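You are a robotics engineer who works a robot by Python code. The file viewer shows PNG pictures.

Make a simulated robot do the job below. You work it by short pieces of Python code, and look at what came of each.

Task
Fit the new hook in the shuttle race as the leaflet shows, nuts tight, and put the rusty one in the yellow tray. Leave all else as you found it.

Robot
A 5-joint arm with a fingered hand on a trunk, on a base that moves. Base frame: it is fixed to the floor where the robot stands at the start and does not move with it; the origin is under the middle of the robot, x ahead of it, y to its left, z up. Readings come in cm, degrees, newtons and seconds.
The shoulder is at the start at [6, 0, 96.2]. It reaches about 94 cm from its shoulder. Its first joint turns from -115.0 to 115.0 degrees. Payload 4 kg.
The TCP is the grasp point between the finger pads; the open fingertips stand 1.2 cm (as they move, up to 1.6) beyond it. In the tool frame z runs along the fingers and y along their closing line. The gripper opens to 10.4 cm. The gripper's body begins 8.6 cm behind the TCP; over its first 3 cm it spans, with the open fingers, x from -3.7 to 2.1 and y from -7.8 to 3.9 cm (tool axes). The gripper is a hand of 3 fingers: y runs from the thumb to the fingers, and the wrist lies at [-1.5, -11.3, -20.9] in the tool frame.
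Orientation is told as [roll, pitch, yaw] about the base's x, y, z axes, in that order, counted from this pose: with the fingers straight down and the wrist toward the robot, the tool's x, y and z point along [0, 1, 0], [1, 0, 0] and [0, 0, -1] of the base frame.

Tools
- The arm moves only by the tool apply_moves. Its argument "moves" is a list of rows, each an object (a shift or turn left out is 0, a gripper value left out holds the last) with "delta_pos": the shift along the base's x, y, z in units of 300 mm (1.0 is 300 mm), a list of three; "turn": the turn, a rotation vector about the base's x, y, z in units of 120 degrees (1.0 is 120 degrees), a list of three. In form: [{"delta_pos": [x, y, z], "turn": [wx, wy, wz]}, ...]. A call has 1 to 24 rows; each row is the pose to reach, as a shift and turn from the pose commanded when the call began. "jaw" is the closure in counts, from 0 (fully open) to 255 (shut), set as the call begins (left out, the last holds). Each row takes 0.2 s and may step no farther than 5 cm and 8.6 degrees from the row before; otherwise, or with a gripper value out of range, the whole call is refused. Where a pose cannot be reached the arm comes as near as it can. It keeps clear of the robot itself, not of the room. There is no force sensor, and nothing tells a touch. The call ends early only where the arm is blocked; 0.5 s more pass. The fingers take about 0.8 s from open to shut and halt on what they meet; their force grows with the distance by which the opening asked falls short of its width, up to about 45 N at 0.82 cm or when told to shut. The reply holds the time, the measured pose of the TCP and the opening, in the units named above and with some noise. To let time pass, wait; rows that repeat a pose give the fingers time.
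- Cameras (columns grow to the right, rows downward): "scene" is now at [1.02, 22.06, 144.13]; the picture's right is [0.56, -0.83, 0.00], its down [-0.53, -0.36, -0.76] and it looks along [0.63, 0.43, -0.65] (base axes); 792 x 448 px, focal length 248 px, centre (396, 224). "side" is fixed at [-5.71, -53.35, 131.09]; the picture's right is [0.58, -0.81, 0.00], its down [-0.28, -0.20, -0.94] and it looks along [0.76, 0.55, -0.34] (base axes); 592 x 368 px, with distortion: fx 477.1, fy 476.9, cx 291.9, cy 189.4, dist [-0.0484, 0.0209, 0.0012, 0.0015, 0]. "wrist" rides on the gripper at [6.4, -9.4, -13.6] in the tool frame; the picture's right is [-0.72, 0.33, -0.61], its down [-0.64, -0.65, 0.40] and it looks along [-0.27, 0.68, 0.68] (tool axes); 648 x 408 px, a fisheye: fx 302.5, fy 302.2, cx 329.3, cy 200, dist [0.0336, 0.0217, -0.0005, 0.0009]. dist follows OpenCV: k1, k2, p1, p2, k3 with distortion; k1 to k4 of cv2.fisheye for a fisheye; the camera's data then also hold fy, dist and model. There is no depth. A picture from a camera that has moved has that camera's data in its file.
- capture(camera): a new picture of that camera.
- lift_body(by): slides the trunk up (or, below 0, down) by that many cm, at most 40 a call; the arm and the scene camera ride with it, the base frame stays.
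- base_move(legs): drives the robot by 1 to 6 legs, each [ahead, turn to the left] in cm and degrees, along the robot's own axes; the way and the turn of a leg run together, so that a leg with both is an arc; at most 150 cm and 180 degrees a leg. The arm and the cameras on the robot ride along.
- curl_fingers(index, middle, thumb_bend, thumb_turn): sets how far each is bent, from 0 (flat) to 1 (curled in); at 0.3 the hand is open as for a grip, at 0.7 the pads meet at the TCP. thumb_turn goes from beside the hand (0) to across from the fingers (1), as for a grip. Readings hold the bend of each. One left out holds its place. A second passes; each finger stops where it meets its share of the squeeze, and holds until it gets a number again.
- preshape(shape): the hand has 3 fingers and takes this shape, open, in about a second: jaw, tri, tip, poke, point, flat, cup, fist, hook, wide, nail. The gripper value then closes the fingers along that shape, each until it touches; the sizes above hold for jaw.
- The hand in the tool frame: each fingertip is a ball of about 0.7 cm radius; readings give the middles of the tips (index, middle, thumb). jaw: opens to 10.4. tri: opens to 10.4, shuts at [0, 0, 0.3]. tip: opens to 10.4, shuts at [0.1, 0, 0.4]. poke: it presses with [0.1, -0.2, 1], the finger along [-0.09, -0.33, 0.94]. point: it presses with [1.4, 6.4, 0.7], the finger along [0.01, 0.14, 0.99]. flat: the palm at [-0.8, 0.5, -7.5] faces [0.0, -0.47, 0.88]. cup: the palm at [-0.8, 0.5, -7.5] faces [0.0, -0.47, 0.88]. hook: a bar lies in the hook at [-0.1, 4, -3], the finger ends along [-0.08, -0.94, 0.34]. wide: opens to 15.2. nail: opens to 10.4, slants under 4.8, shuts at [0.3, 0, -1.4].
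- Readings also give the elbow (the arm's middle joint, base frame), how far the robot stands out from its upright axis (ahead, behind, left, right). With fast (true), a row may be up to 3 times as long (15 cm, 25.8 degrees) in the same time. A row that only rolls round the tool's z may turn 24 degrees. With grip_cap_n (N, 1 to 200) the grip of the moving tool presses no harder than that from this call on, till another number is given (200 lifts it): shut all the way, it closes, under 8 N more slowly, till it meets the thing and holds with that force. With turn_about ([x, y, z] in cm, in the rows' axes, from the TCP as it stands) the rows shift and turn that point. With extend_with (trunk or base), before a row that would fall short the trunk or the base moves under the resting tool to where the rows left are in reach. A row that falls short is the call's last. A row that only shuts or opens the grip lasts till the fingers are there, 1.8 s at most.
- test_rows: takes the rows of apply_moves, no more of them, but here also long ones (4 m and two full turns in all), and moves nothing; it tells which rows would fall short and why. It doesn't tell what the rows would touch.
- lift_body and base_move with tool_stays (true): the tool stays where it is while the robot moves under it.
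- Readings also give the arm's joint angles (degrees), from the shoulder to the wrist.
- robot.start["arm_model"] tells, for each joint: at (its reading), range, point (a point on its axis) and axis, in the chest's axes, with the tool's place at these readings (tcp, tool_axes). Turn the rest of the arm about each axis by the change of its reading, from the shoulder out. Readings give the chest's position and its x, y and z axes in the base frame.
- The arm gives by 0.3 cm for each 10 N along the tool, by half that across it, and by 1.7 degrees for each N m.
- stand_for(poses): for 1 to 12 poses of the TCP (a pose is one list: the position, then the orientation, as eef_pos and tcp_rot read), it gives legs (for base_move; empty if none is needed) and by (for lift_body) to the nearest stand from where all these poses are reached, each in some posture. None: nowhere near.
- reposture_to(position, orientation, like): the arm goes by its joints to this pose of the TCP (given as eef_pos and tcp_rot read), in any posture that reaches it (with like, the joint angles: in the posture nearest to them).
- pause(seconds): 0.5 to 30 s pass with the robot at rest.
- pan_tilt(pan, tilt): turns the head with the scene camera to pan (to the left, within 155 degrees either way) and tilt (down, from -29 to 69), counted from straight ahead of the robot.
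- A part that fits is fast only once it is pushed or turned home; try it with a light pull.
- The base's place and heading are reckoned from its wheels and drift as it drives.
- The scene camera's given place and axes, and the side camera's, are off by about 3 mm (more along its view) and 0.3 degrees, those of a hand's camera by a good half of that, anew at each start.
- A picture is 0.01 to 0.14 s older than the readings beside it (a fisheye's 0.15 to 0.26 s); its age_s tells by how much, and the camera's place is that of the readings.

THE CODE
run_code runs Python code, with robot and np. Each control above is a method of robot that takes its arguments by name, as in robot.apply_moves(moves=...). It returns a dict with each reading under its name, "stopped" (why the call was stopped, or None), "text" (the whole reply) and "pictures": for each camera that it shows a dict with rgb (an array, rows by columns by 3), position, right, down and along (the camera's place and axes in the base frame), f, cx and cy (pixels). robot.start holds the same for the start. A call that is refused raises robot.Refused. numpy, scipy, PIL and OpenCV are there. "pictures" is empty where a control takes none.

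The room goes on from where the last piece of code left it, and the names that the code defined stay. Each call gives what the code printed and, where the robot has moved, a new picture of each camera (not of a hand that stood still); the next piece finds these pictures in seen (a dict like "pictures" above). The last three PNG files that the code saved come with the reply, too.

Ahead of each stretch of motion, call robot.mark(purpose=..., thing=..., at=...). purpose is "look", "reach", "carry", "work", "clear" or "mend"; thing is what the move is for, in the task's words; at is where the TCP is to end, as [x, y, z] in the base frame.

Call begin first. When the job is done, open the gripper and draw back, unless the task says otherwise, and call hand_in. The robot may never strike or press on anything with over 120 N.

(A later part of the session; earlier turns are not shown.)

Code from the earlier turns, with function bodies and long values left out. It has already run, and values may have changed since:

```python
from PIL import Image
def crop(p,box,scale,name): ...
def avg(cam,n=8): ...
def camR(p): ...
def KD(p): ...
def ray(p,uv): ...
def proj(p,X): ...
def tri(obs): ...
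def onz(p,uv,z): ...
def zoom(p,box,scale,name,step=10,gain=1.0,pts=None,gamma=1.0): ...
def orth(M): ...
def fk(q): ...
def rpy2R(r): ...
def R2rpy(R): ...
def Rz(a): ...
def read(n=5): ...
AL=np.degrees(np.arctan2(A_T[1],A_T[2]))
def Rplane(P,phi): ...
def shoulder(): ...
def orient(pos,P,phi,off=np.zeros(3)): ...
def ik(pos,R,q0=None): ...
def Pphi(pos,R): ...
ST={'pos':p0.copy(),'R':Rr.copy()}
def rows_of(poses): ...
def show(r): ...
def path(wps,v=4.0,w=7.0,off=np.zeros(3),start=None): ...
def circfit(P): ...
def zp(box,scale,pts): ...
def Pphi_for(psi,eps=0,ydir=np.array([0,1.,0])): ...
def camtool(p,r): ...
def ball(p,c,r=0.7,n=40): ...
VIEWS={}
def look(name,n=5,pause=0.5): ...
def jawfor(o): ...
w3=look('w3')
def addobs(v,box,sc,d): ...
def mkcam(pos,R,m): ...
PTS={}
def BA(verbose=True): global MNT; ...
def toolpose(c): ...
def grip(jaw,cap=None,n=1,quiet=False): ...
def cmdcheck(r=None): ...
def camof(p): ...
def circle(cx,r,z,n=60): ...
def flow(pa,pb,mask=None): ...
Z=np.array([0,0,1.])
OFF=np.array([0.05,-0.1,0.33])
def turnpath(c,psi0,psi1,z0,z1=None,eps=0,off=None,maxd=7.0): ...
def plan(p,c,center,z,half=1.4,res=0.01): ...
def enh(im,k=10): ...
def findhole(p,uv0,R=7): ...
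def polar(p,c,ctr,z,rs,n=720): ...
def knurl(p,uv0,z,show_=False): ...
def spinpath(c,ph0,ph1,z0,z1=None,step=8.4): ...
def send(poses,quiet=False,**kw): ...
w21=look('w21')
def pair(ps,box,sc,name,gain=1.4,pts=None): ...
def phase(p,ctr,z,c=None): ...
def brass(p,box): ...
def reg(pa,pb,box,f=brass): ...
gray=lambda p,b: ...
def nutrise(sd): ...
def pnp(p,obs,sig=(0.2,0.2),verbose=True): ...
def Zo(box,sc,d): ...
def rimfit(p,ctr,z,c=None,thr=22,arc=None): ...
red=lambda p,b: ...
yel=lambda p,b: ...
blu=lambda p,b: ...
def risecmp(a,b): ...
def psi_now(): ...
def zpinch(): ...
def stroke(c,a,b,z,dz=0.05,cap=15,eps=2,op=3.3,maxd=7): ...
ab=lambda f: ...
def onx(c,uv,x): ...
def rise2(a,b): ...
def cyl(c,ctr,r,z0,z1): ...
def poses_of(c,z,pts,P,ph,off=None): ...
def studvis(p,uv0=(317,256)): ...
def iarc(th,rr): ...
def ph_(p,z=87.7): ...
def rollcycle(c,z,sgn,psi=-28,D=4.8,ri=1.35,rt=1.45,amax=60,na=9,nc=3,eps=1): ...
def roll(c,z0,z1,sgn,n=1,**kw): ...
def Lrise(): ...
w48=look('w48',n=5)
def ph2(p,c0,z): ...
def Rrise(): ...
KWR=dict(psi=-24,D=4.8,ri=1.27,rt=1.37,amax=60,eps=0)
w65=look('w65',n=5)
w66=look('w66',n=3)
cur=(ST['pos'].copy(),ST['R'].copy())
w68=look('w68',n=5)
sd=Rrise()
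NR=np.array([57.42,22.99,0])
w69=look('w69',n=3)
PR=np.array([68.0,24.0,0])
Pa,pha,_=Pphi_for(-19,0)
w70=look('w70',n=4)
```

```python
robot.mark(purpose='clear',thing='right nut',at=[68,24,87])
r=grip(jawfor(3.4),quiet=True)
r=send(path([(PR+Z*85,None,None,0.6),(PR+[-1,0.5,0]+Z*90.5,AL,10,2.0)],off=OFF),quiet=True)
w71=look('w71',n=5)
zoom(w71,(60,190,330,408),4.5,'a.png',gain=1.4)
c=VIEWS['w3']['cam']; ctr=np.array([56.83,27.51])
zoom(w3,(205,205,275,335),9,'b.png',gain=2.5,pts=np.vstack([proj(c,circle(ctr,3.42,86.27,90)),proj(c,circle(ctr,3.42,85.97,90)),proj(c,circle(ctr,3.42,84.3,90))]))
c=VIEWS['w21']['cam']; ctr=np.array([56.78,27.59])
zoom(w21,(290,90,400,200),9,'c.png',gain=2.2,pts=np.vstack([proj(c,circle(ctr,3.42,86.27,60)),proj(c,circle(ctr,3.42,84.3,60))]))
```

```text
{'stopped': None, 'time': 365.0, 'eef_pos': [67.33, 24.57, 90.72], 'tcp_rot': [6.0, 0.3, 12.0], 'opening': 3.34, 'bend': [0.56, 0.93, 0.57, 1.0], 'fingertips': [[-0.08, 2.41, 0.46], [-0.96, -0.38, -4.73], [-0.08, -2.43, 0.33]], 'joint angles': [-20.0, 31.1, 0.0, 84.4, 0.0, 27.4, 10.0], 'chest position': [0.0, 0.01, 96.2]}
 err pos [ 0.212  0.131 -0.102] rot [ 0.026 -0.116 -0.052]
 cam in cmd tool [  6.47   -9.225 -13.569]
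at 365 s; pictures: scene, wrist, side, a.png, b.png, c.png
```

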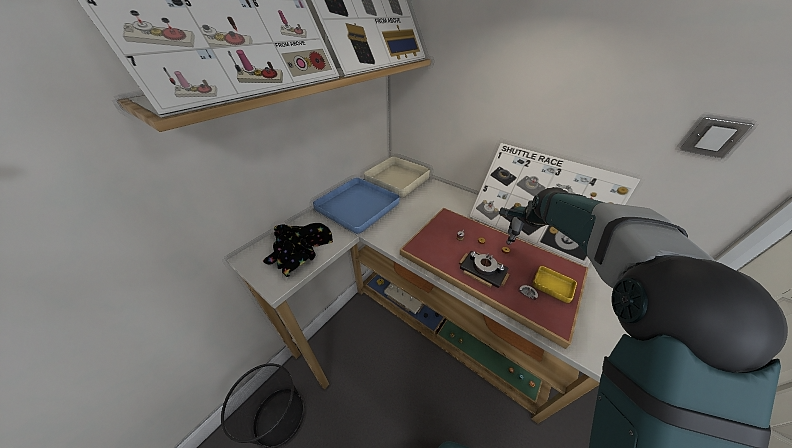

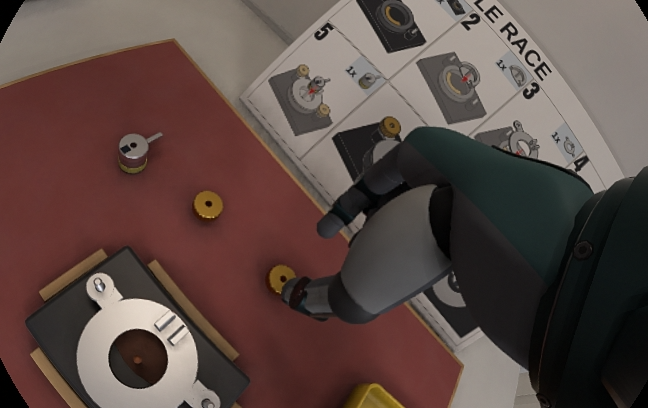

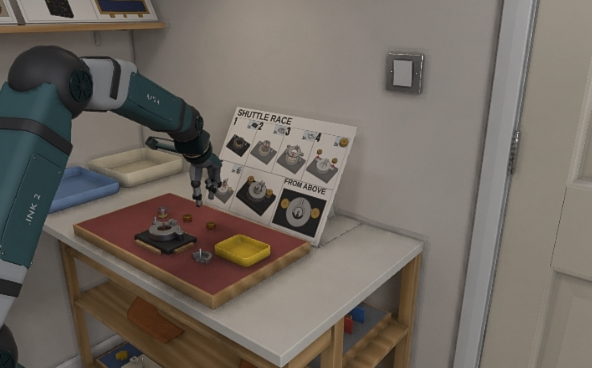

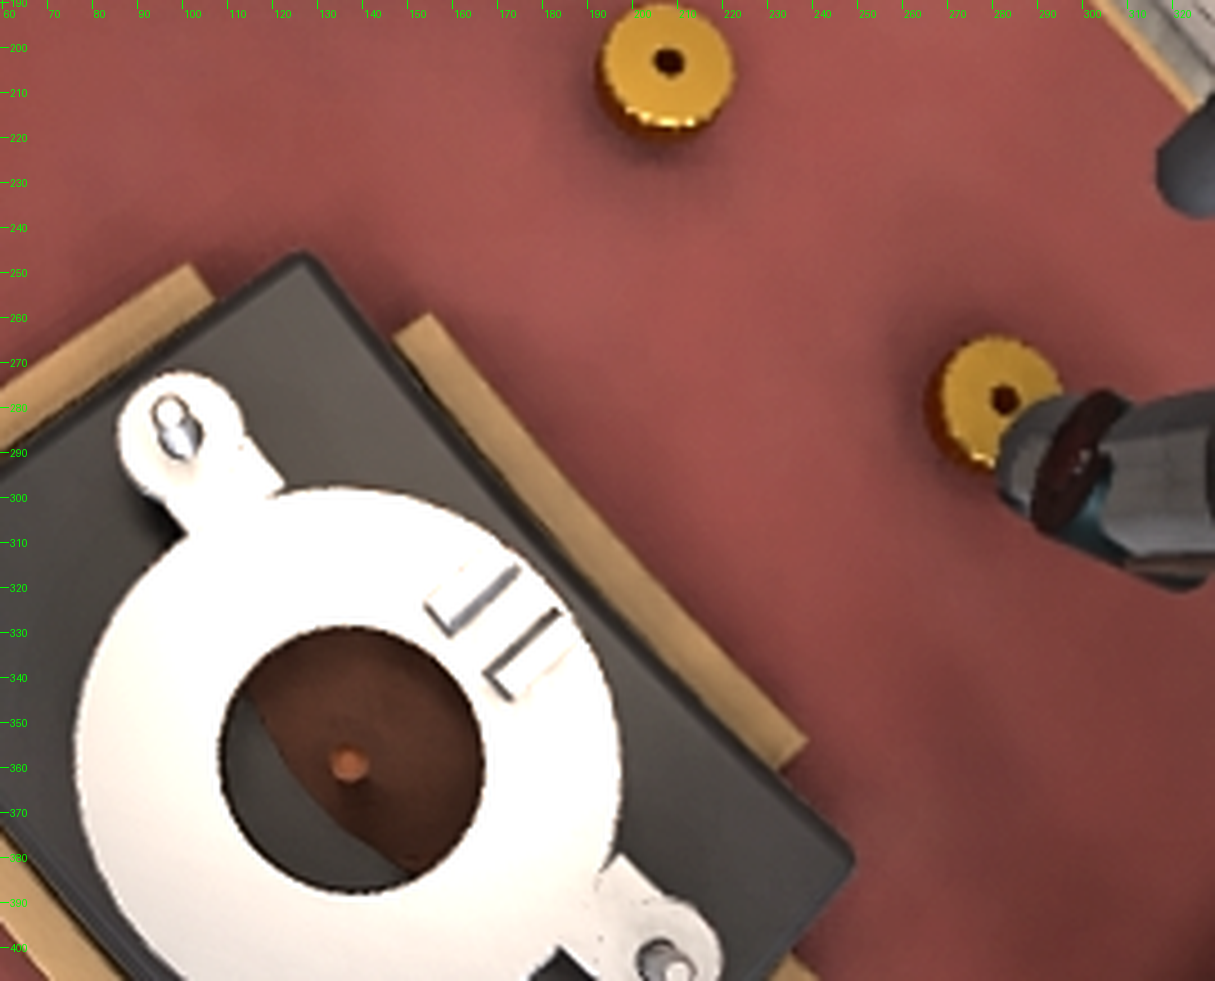

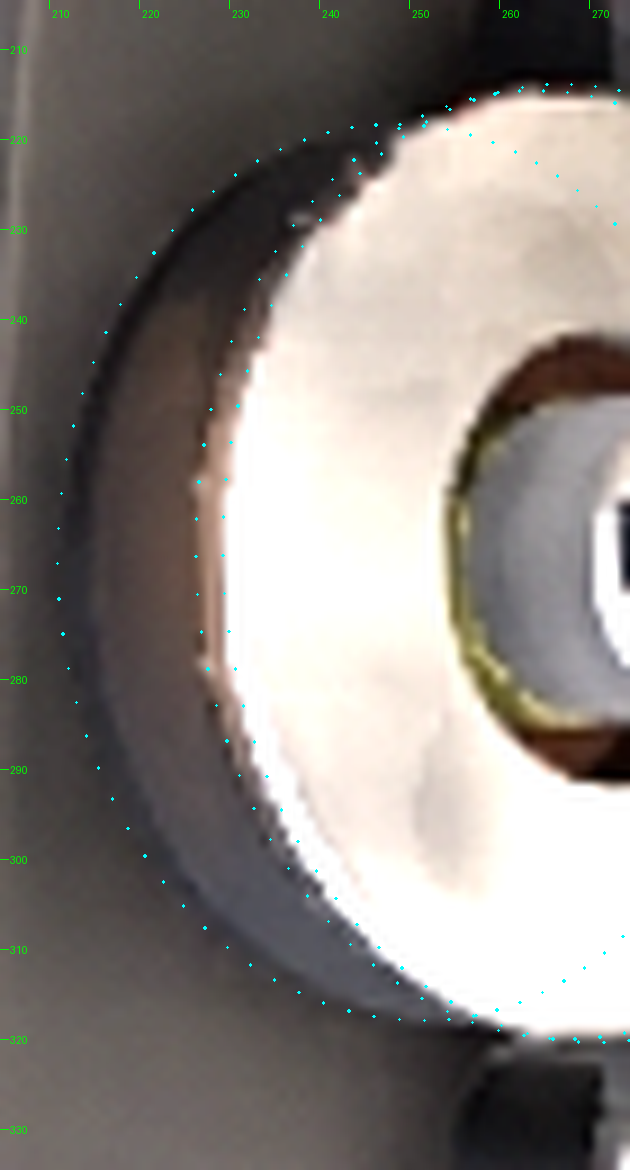

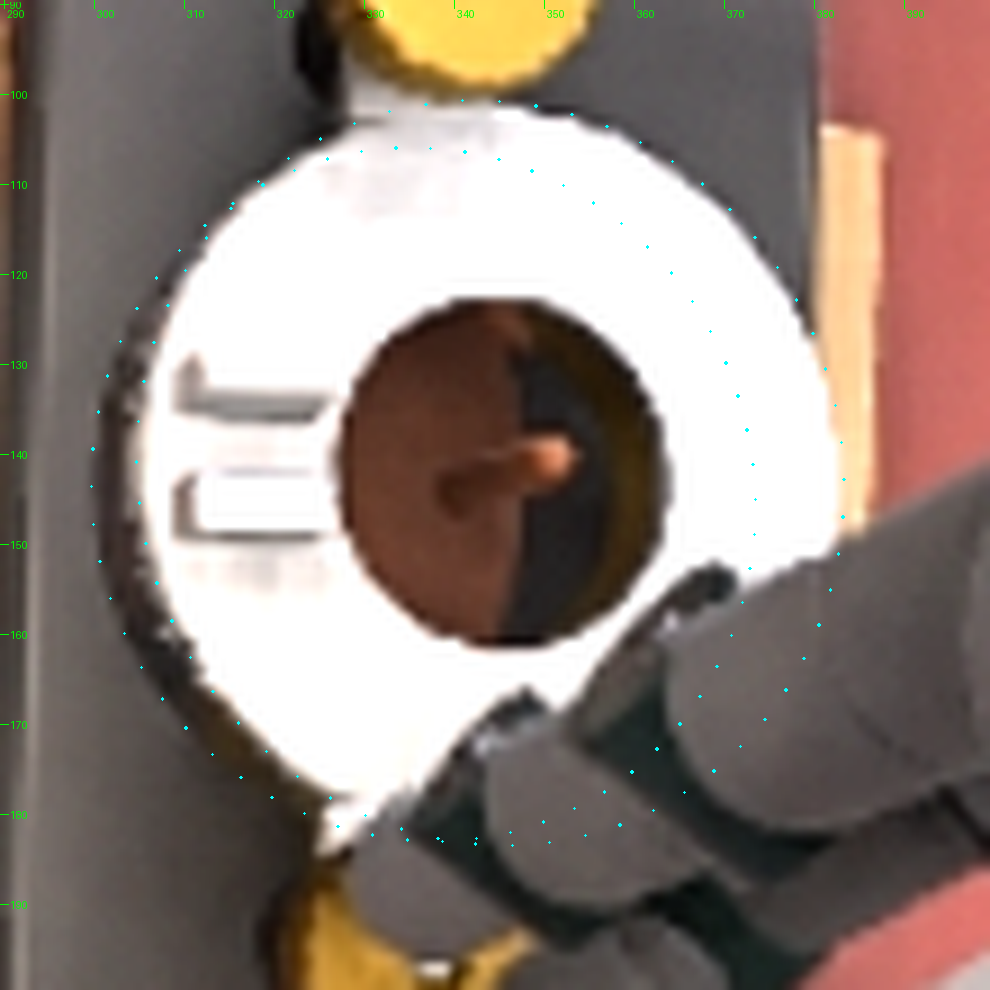

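```python
ps=avg('side',6); pc=avg('scene',6); pw=avg('wrist',4)
Image.fromarray(np.clip(ps['rgb'],0,255).astype(np.uint8)).resize((1184,736),Image.LANCZOS).save('a.png')
Image.fromarray(np.clip(pc['rgb'],0,255).astype(np.uint8)).resize((1584,896),Image.LANCZOS).save('b.png')
Image.fromarray(np.clip(pw['rgb'],0,255).astype(np.uint8)).resize((1296,816),Image.LANCZOS).save('c.png')
for k,p in VIEWS.items():
    print(k,np.round(p['cmd'][0],1), np.round(Pphi(*p['cmd'])[:2],0), p['r']['shape'],p['r']['opening'])
```

```text
w2b [56.9 23.9 92. ] [37. -0.] tip 5.03
w3 [57.  28.1 89.7] [ 40. -28.] tip 3.29
w1 [55.9 12.9 91.5] [37. -0.] jaw 10.35
w4 [57.  27.7 87.3] [ 40. -28.] tip 3.31
w5 [56.9 27.7 87.5] [ 40. -28.] tip 1.92
w6 [57.  27.8 91.3] [ 40. -28.] tip 0.0
w7 [56.9 27.8 90.6] [ 40. -28.] nail 3.51
w8 [57.5 27.3 85.7] [ 40. -25.] nail 3.34
w9 [57.5 27.3 85.5] [ 40. -25.] nail 3.42
w10 [57.5 27.3 85.7] [ 40. -25.] nail 1.73
w11 [57.5 27.3 86.5] [ 40. -25.] nail 1.39
w12 [57.5 27.3 87.3] [ 40. -25.] nail 1.37
w13 [66.5 38.8 84.4] [ 40. -25.] nail 1.58
w14 [66.5 38.8 83.5] [ 40. -25.] nail 1.49
w15 [65.5 37.8 89.1] [ 40. -25.] nail 3.58
w16 [58.3 31.7 89.1] [43. 42.] tip 3.42
w17 [58.1 31.6 87.4] [43. 42.] tip 3.42
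w18 [58.1 31.6 87.4] [43. 42.] tip 2.03
w19 [58.  31.9 87.5] [ 37. -23.] tip 2.03
w20 [58.1 31.6 87.4] [43. 42.] tip 3.29
w21 [61.2 35.  93. ] [  0. 165.] jaw 9.66
w22 [61.2 35.1 91.8] [  0. 165.] jaw 9.56
w23 [59.7 36.1 91.8] [  0. 143.] jaw 9.64
w24 [62.4 32.4 93.5] [  -0. -157.] jaw 9.64
w25 [58.  31.7 89.8] [43. 42.] tip 3.19
w26 [58.  31.7 87.4] [43. 42.] tip 3.19
w27 [58.  31.7 87.4] [43. 42.] tip 1.92
w28 [58.  31.7 87.8] [43. 42.] tip 1.78
w29 [58.  32.  87.6] [ 37. -23.] tip 1.85
w30 [58.  32.  87.6] [ 37. -23.] tip 1.84
w31 [58.1 31.9 93.8] [25. -0.] fingers 2.72
w32 [58.  31.6 87.5] [45. 50.] tip 3.36
w33 [57.9 32.  87.7] [ 40. -41.] tip 1.91
w34 [57.9 32.  87.6] [ 42. -41.] tip 1.84
w35 [57.9 32.  87.6] [ 42. -41.] tip 1.72
w36 [58.  31.8 87.6] [37. 13.] tip 3.25
w37 [58.  31.8 87.6] [37. 13.] tip 3.25
w38 [58.  31.8 87.5] [38. 13.] tip 1.9
w39 [58.  31.8 87.9] [38. 13.] tip 1.79
w40 [57.8 32.  87.7] [ 42. -41.] tip 1.69
w41 [57.8 32.  87.7] [ 42. -41.] tip 1.89
w42 [57.8 32.  87.7] [ 42. -41.] tip 1.8
w43 [57.8 32.  87.7] [ 42. -41.] tip 1.88
w44 [58.  31.7 87.6] [42. 36.] tip 3.3
w45 [56.9 31.4 87.6] [42. 36.] tip 3.21
w46 [56.9 31.6 87.6] [42. 36.] tip 3.21
w47 [58.  31.7 87.7] [42. 36.] tip 3.24
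w48 [58.  31.6 87.7] [42. 36.] tip 2.99
w49 [58.1 31.8 87.8] [37. -0.] tip 1.78
w50 [58.1 31.8 88.2] [37. -0.] tip 1.7
w51 [58.1 31.8 90.1] [37. -0.] tip 2.02
w52 [68.1 32.  84.3] [37.  0.] tip 1.89
w53 [68.1 32.  86.8] [37.  0.] tip 3.38
w54 [57.6 22.9 88.9] [46. 46.] tip 3.38
w55 [57.5 22.8 87.4] [46. 46.] tip 3.38
w56 [57.5 23.2 87.5] [ 39. -28.] tip 1.27
w57 [57.5 22.9 87.5] [40. 31.] tip 3.1
w58 [57.5 22.7 87.3] [44. 39.] tip 1.5
w59 [57.6 22.9 87.4] [38. 11.] tip 1.5
w60 [57.6 22.8 87.5] [40. 31.] tip 3.45
w61 [57.5 22.9 87.6] [41. 31.] tip 3.18
w62 [57.5 22.9 87.7] [41. 31.] tip 3.05
w63 [57.5 23.  87.7] [37. -0.] tip 2.0
w64 [57.5 23.  88. ] [37. -0.] tip 1.95
w65 [57.5 22.9 87.6] [41. 31.] tip 2.98
w66 [57.6 23.  87.8] [37.  0.] tip 1.83
w67 [57.6 23.  88.2] [37.  0.] tip 1.79
w68 [57.5 22.9 87.7] [41. 31.] tip 3.09
w69 [57.5 23.  88.2] [37. -0.] tip 1.95
w70 [68.1 23.9 84.2] [40. 24.] tip 1.78
w71 [67.1 24.4 90.8] [37. 10.] tip 3.34
at 365 s; pictures: a.png, b.png, c.png
```

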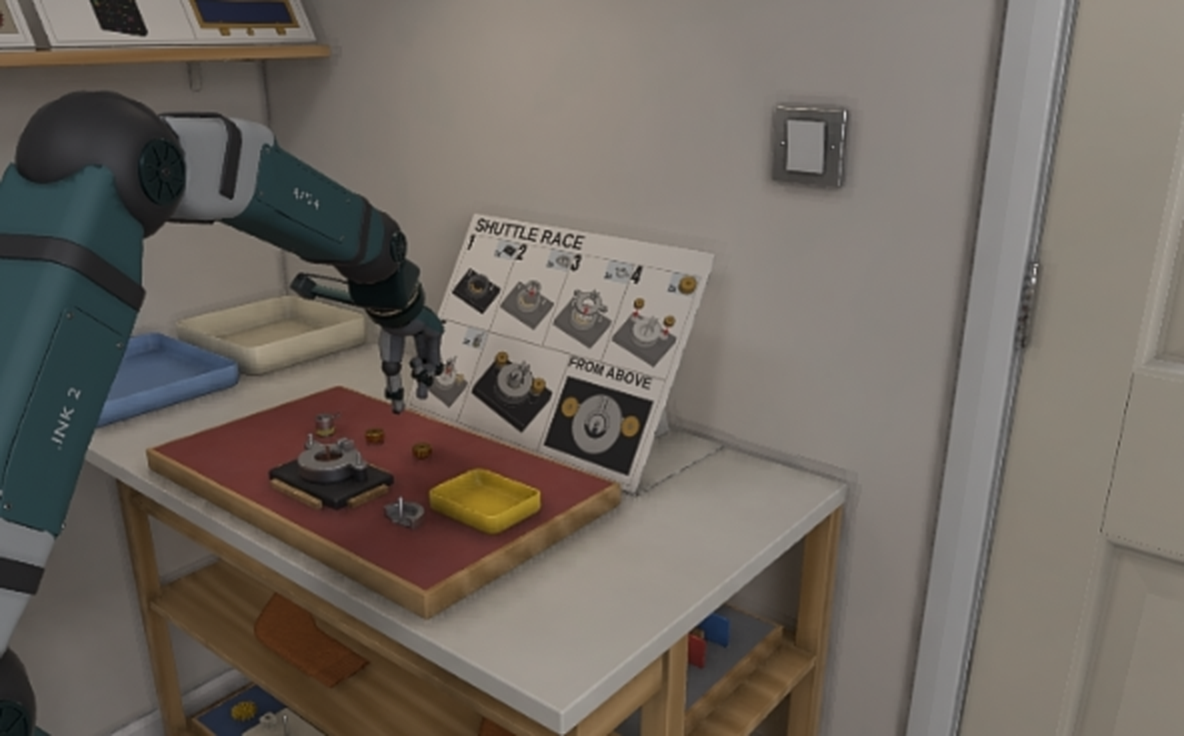

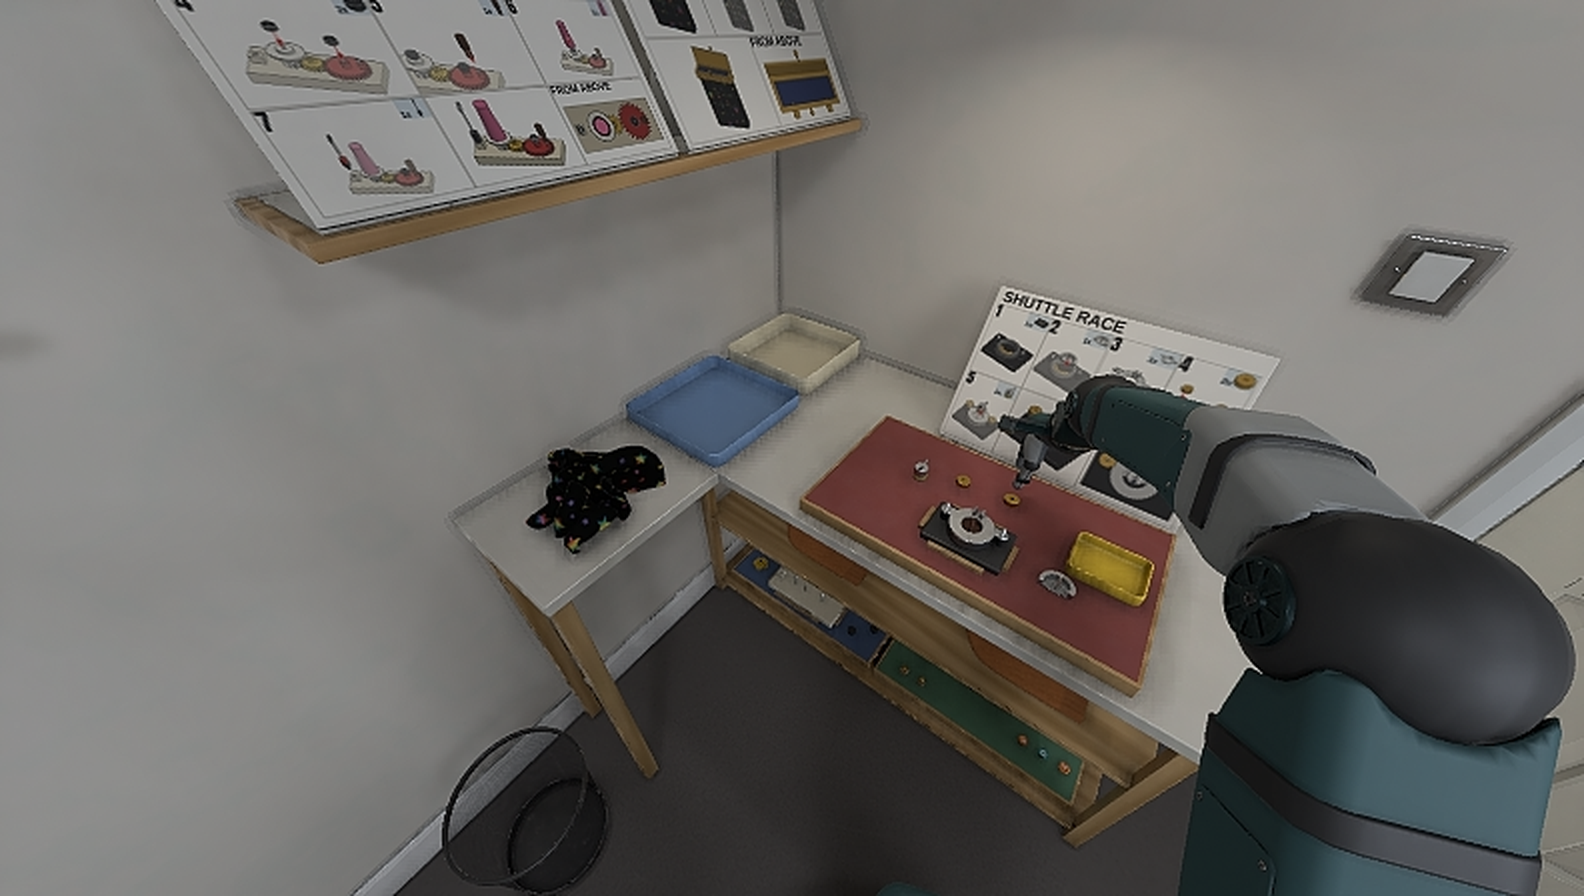

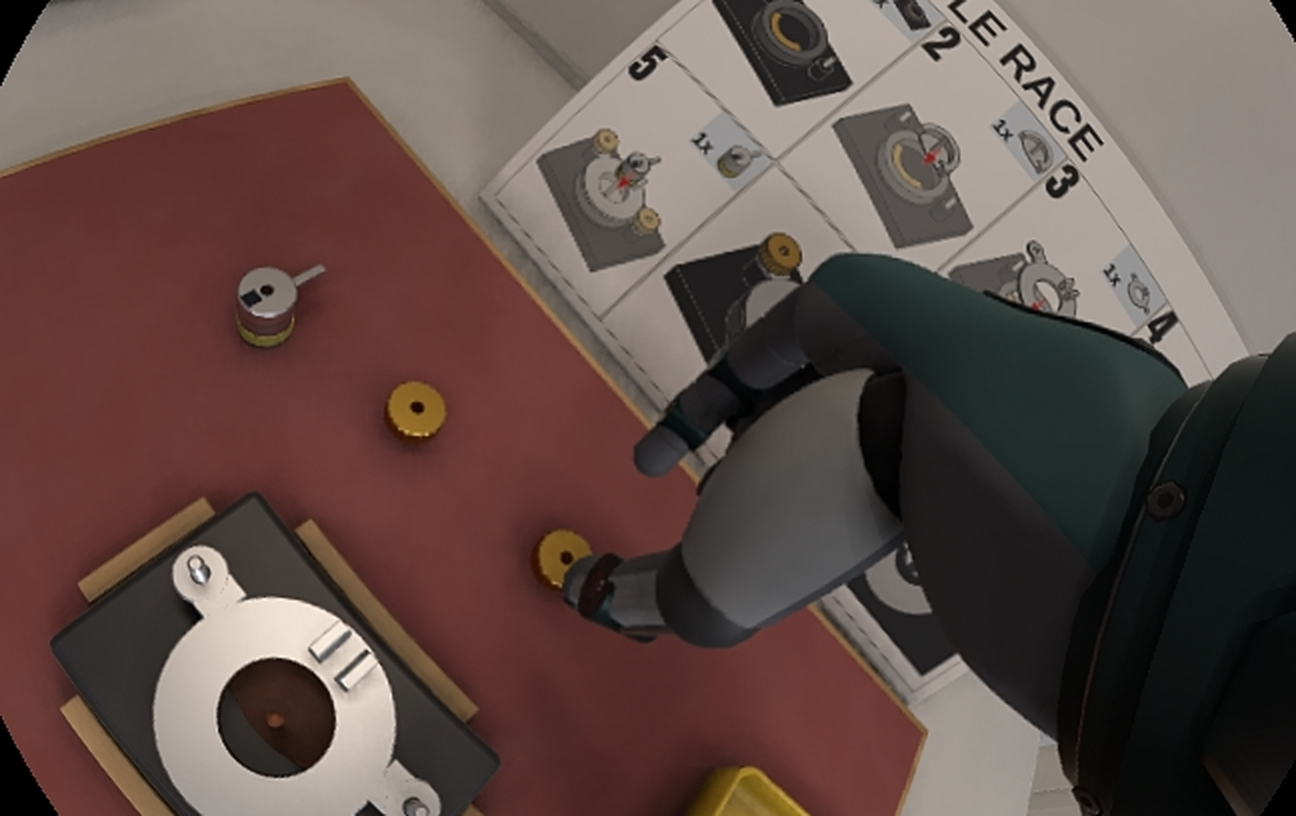

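```python
zoom(ps,(125,200,225,275),12,'a.png',gain=1.4)
zoom(VIEWS['w71'],(20,240,260,408),5,'b.png',gain=1.2)
zoom(VIEWS['w1'],(0,0,648,408),2,'c.png',gain=1.2,step=50)
```

```text
at 365 s; pictures: a.png, b.png, c.png
```

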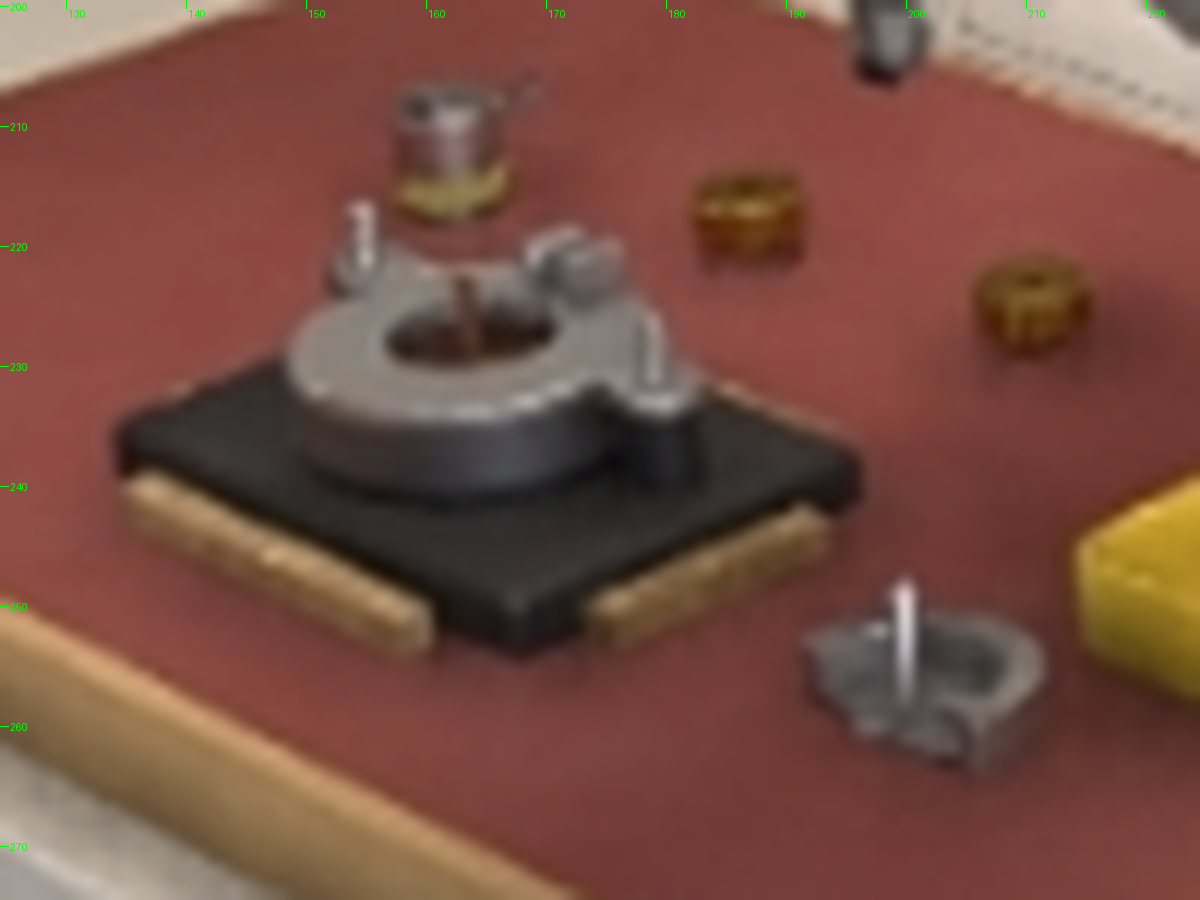

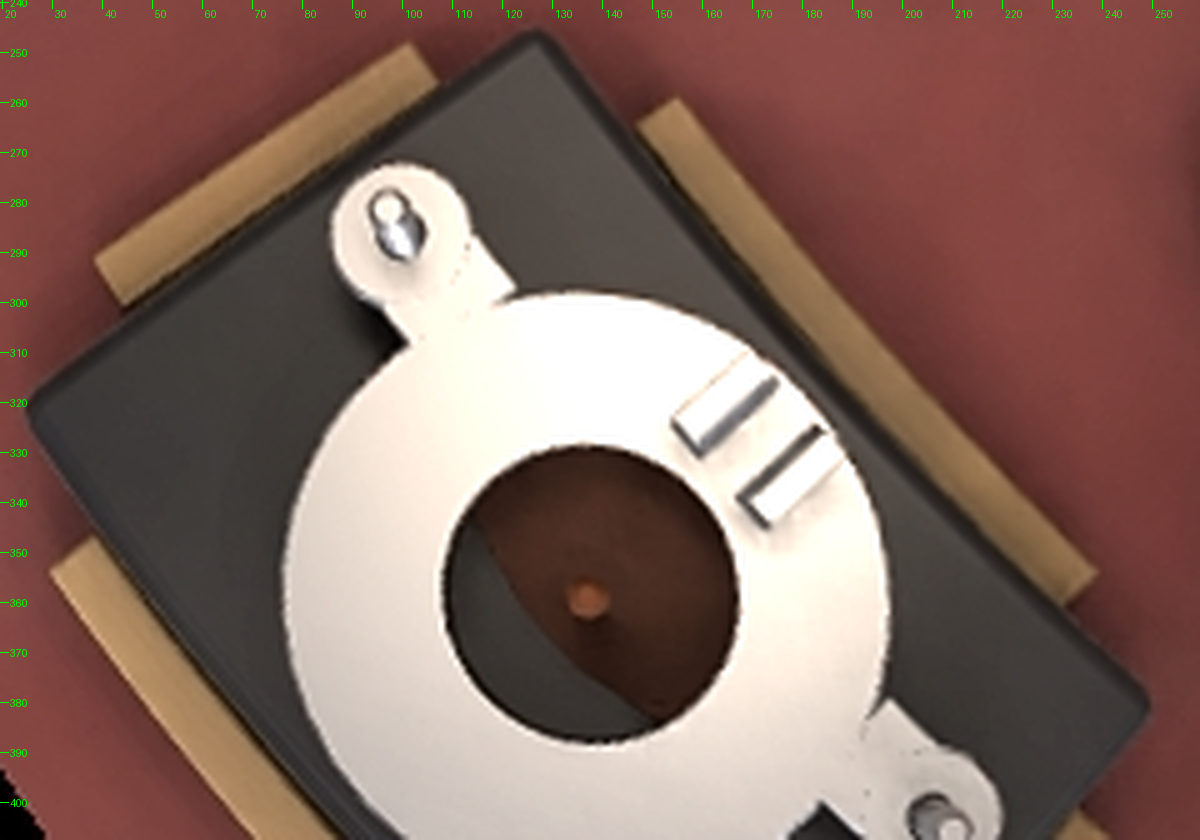

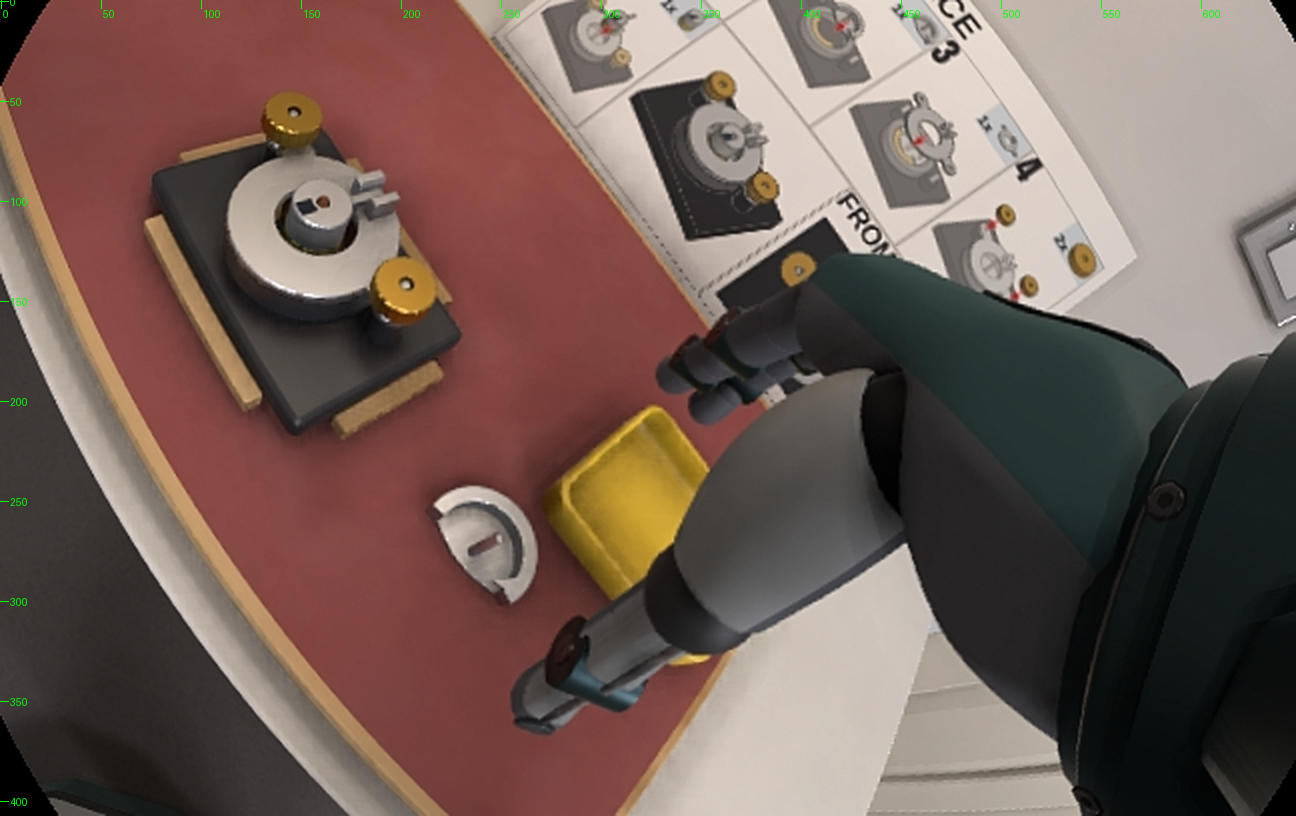

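```python
C0=np.array([56.82,27.55,0])
ims=[]
for k in ['w1','w2b','w54','w53','w70','w15','w21','w24']:
    p=VIEWS[k]; c=camof(p); uv=proj(c,C0+Z*86.0); uv=np.ravel(uv)
    print(k,uv, c['position'] if isinstance(c,dict) else '')
zoom(VIEWS['w1'],(100,60,230,180),9,'a.png',gain=1.8,gamma=0.8)
zoom(VIEWS['w2b'],(120,100,330,300),5,'b.png',gain=1.8,gamma=0.8)
zoom(VIEWS['w54'],(120,100,330,300),5,'c.png',gain=1.8,gamma=0.8)
print({k:np.round(v,2) for k,v in PTS.items()})
```

```text
w1 [157.709 114.544] [ 45.28   16.748 104.918]
w2b [241.308 233.617] [ 45.744  25.701 105.418]
w54 [238.317 274.961] [ 48.237  23.563 103.675]
w53 [189.186 455.792] [ 56.919  33.354 100.248]
w70 [138.066 415.884] [58.654 26.364 98.706]
w15 [156.797 462.219] [ 52.16   36.106 100.356]
w21 [344.156 140.152] [ 65.358  30.46  109.412]
w24 [307.942 141.614] [ 62.958  26.298 109.933]
{'cB1': array([62.14, 31.54, 83.69]), 'cB2': array([61.69, 22.86, 83.58]), 'cF1': array([51.99, 32.14, 83.59]), 'cF2': array([51.4 , 23.48, 83.63]), 'cL': array([54.71, 34.74, 83.66]), 'cR1': array([53.85, 20.59, 83.71]), 'case': array([56.83, 27.51, 87.38]), 'fk1': array([60.02, 28.14, 87.2 ]), 'fk2': array([59.9 , 27.72, 87.28]), 'fk3': array([60.02, 26.92, 87.14]), 'latch': array([56.12, 27.55, 87.36]), 'nutL': array([58.01, 31.86, 87.53]), 'nutR': array([57.48, 23.08, 87.53]), 'cL2': array([59.78, 34.47, 83.59]), 'cR2': array([58.87, 20.25, 83.65]), 'cpark': array([65.86, 39.17, 85.22]), 'hkL': array([54.67, 16.47, 83.98]), 'hkR': array([54.36, 11.86, 84.06]), 'hookpin': array([54.96, 14.13, 85.73]), 'nutL2': array([57.95, 31.91, 87.53]), 'nutR2': array([57.45, 23.16, 87.57]), 'rpin': array([56.84, 27.64, 87.61])}
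at 365 s; pictures: a.png, b.png, c.png
```

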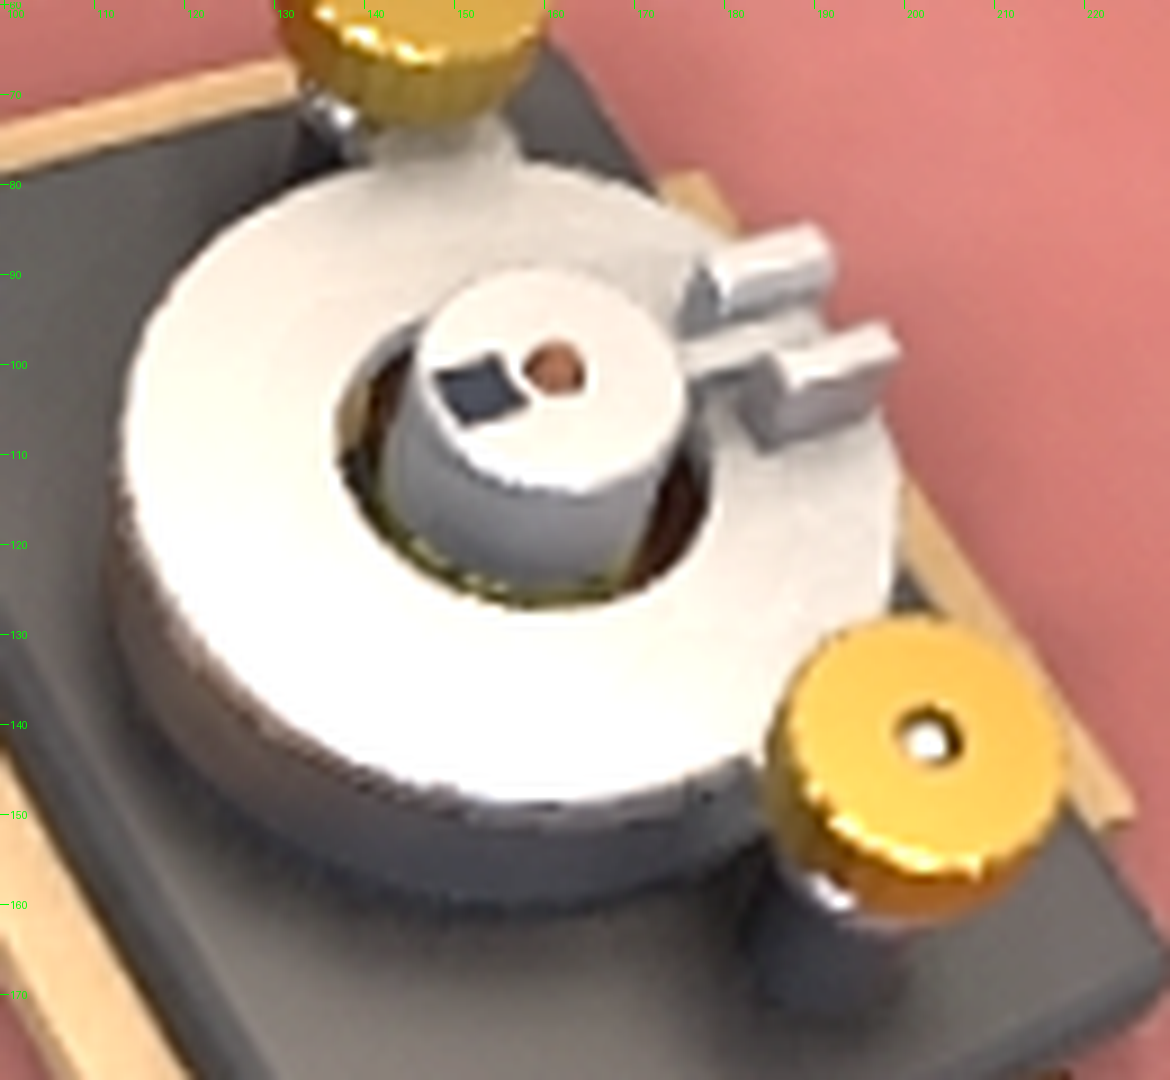

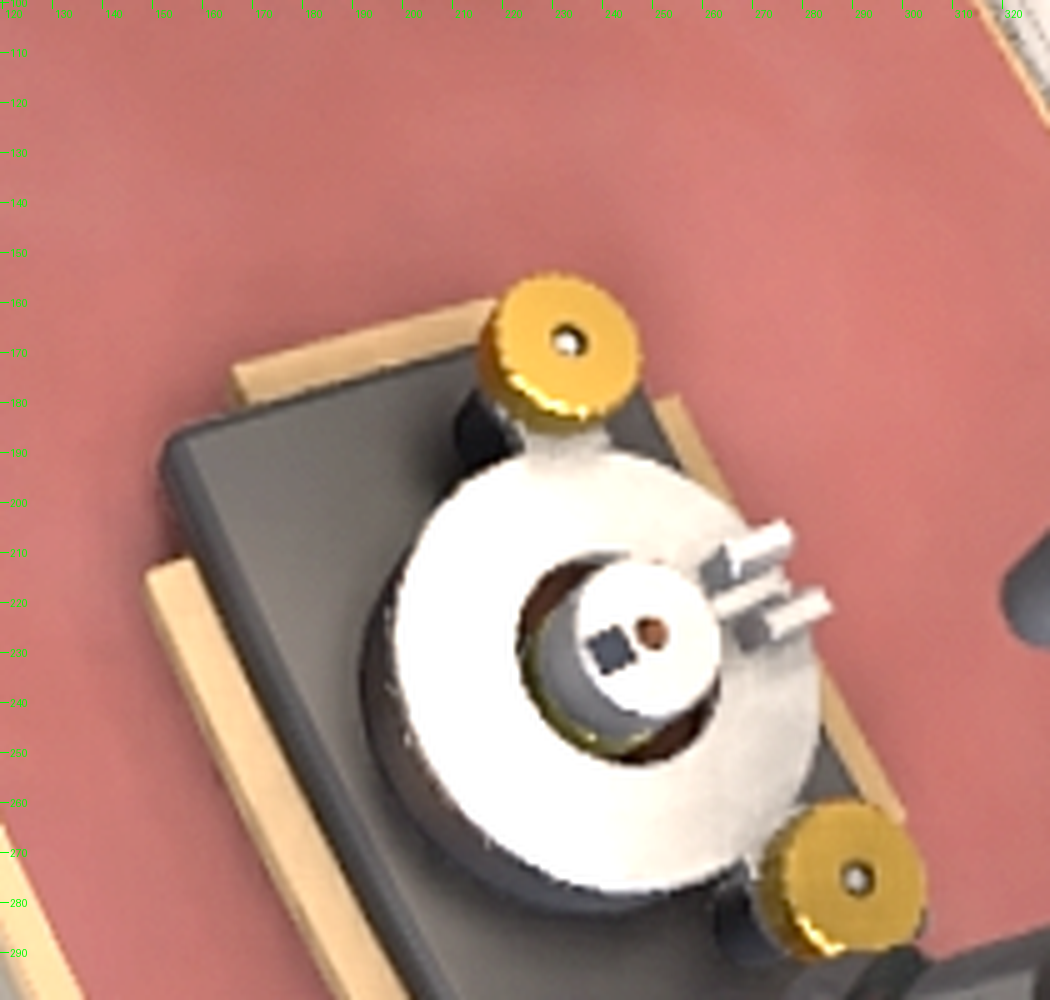

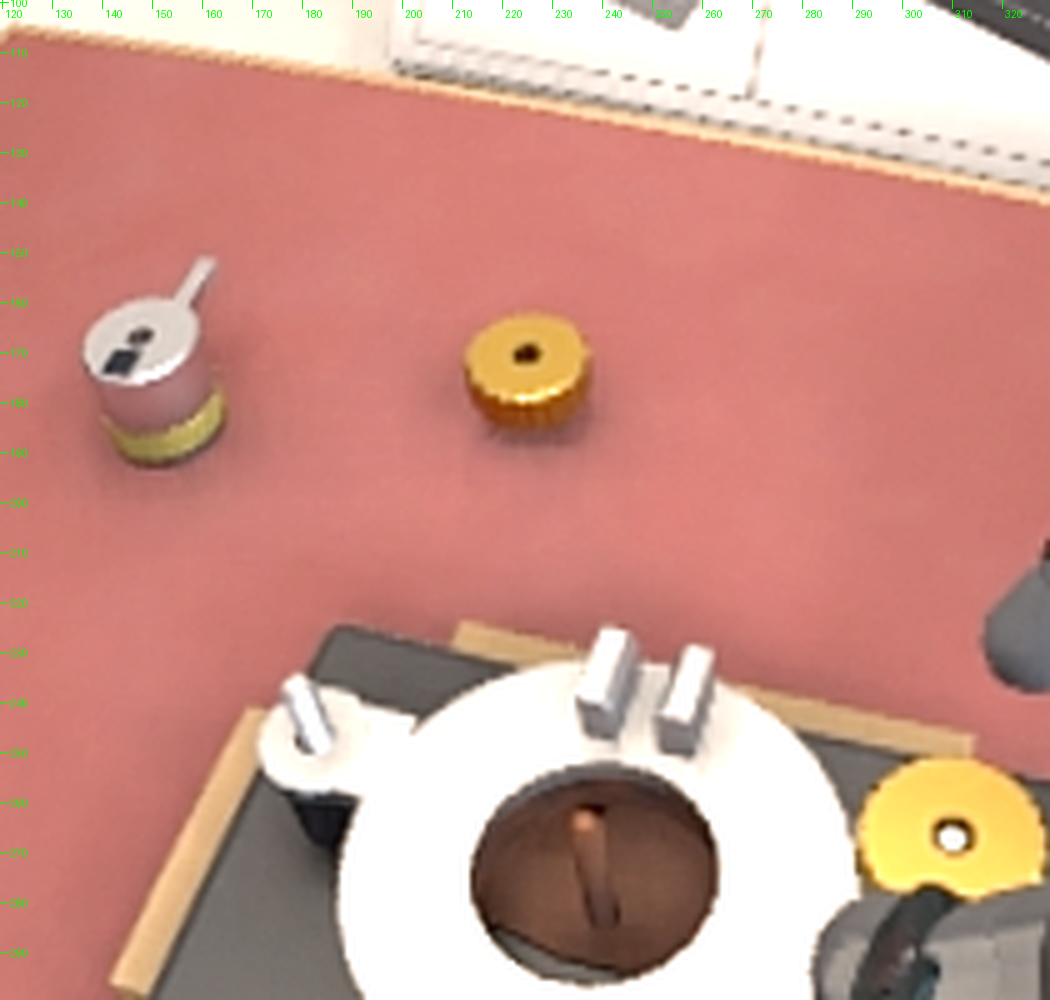

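```python
OFFJ=np.array([-0.12,-0.05,0.4])
robot.mark(purpose='reach',thing='cover ring',at=[56.8,27.6,86.3])
r=robot.preshape(shape='jaw')
PHR=-4.0
send(path([(C0+[1.5,-0.3,90.0],AL,PHR),(C0+Z*87.9,AL,PHR,2.0)],off=OFFJ),jaw=jawfor(7.9),grip_cap_n=4)
p=look('w72'); print(p['r']['fingertips'])
tips=np.array(p['r']['fingertips']); W=(ST['R']@tips.T).T+ST['pos']; print(W, np.degrees(np.arctan2(W[:,1]-C0[1],W[:,0]-C0[0])),np.linalg.norm(W[:,:2]-C0[:2],axis=1))
c=camof(p)
zoom(p,(100,120,400,408),4,'a.png',gain=1.3,pts=np.r_[proj(c,circle(C0[:2],3.4,86.27,48)),proj(c,W)])
```

```text
{'stopped': None, 'time': 367.3, 'eef_pos': [57.02, 27.79, 88.22], 'tcp_rot': [-2.5, 0.2, 30.6], 'opening': 8.17, 'bend': [0.39, 0.39, 0.39, 0.98], 'fingertips': [[0.57, 4.7, 0.5], [-1.1, 4.75, 0.42], [0.02, -4.68, 0.34]], 'joint angles': [-27.3, 20.9, 0.0, 104.2, 0.0, 18.0, -4.2], 'chest position': [0.01, 0.01, 96.2]}
 err pos [ 0.226  0.097 -0.075] rot [-0.149  0.067  0.011]
{'stopped': None, 'time': 367.8, 'eef_pos': [57.01, 27.82, 88.22], 'tcp_rot': [-2.5, 0.2, 30.6], 'opening': 8.01, 'bend': [0.4, 0.39, 0.39, 0.98], 'fingertips': [[0.58, 4.71, 0.38], [-1.1, 4.75, 0.42], [-0.01, -4.83, 0.31]], 'joint angles': [-27.3, 20.9, 0.0, 104.1, 0.0, 18.1, -4.1], 'chest position': [0.0, 0.01, 96.2]}
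 err pos [ 0.216  0.127 -0.075] rot [-0.149  0.067  0.011]
 cam in cmd tool [  6.423  -9.087 -13.526]
[[0.58, 4.71, 0.38], [-1.1, 4.75, 0.42], [-0.01, -4.83, 0.31]]
[[60.561 30.575 87.885]
 [61.451 29.149 87.916]
 [52.647 25.215 87.991]] [  38.957   19.05  -150.774] [4.811 4.899 4.781]
at 368 s; pictures: scene, wrist, side, a.png
```

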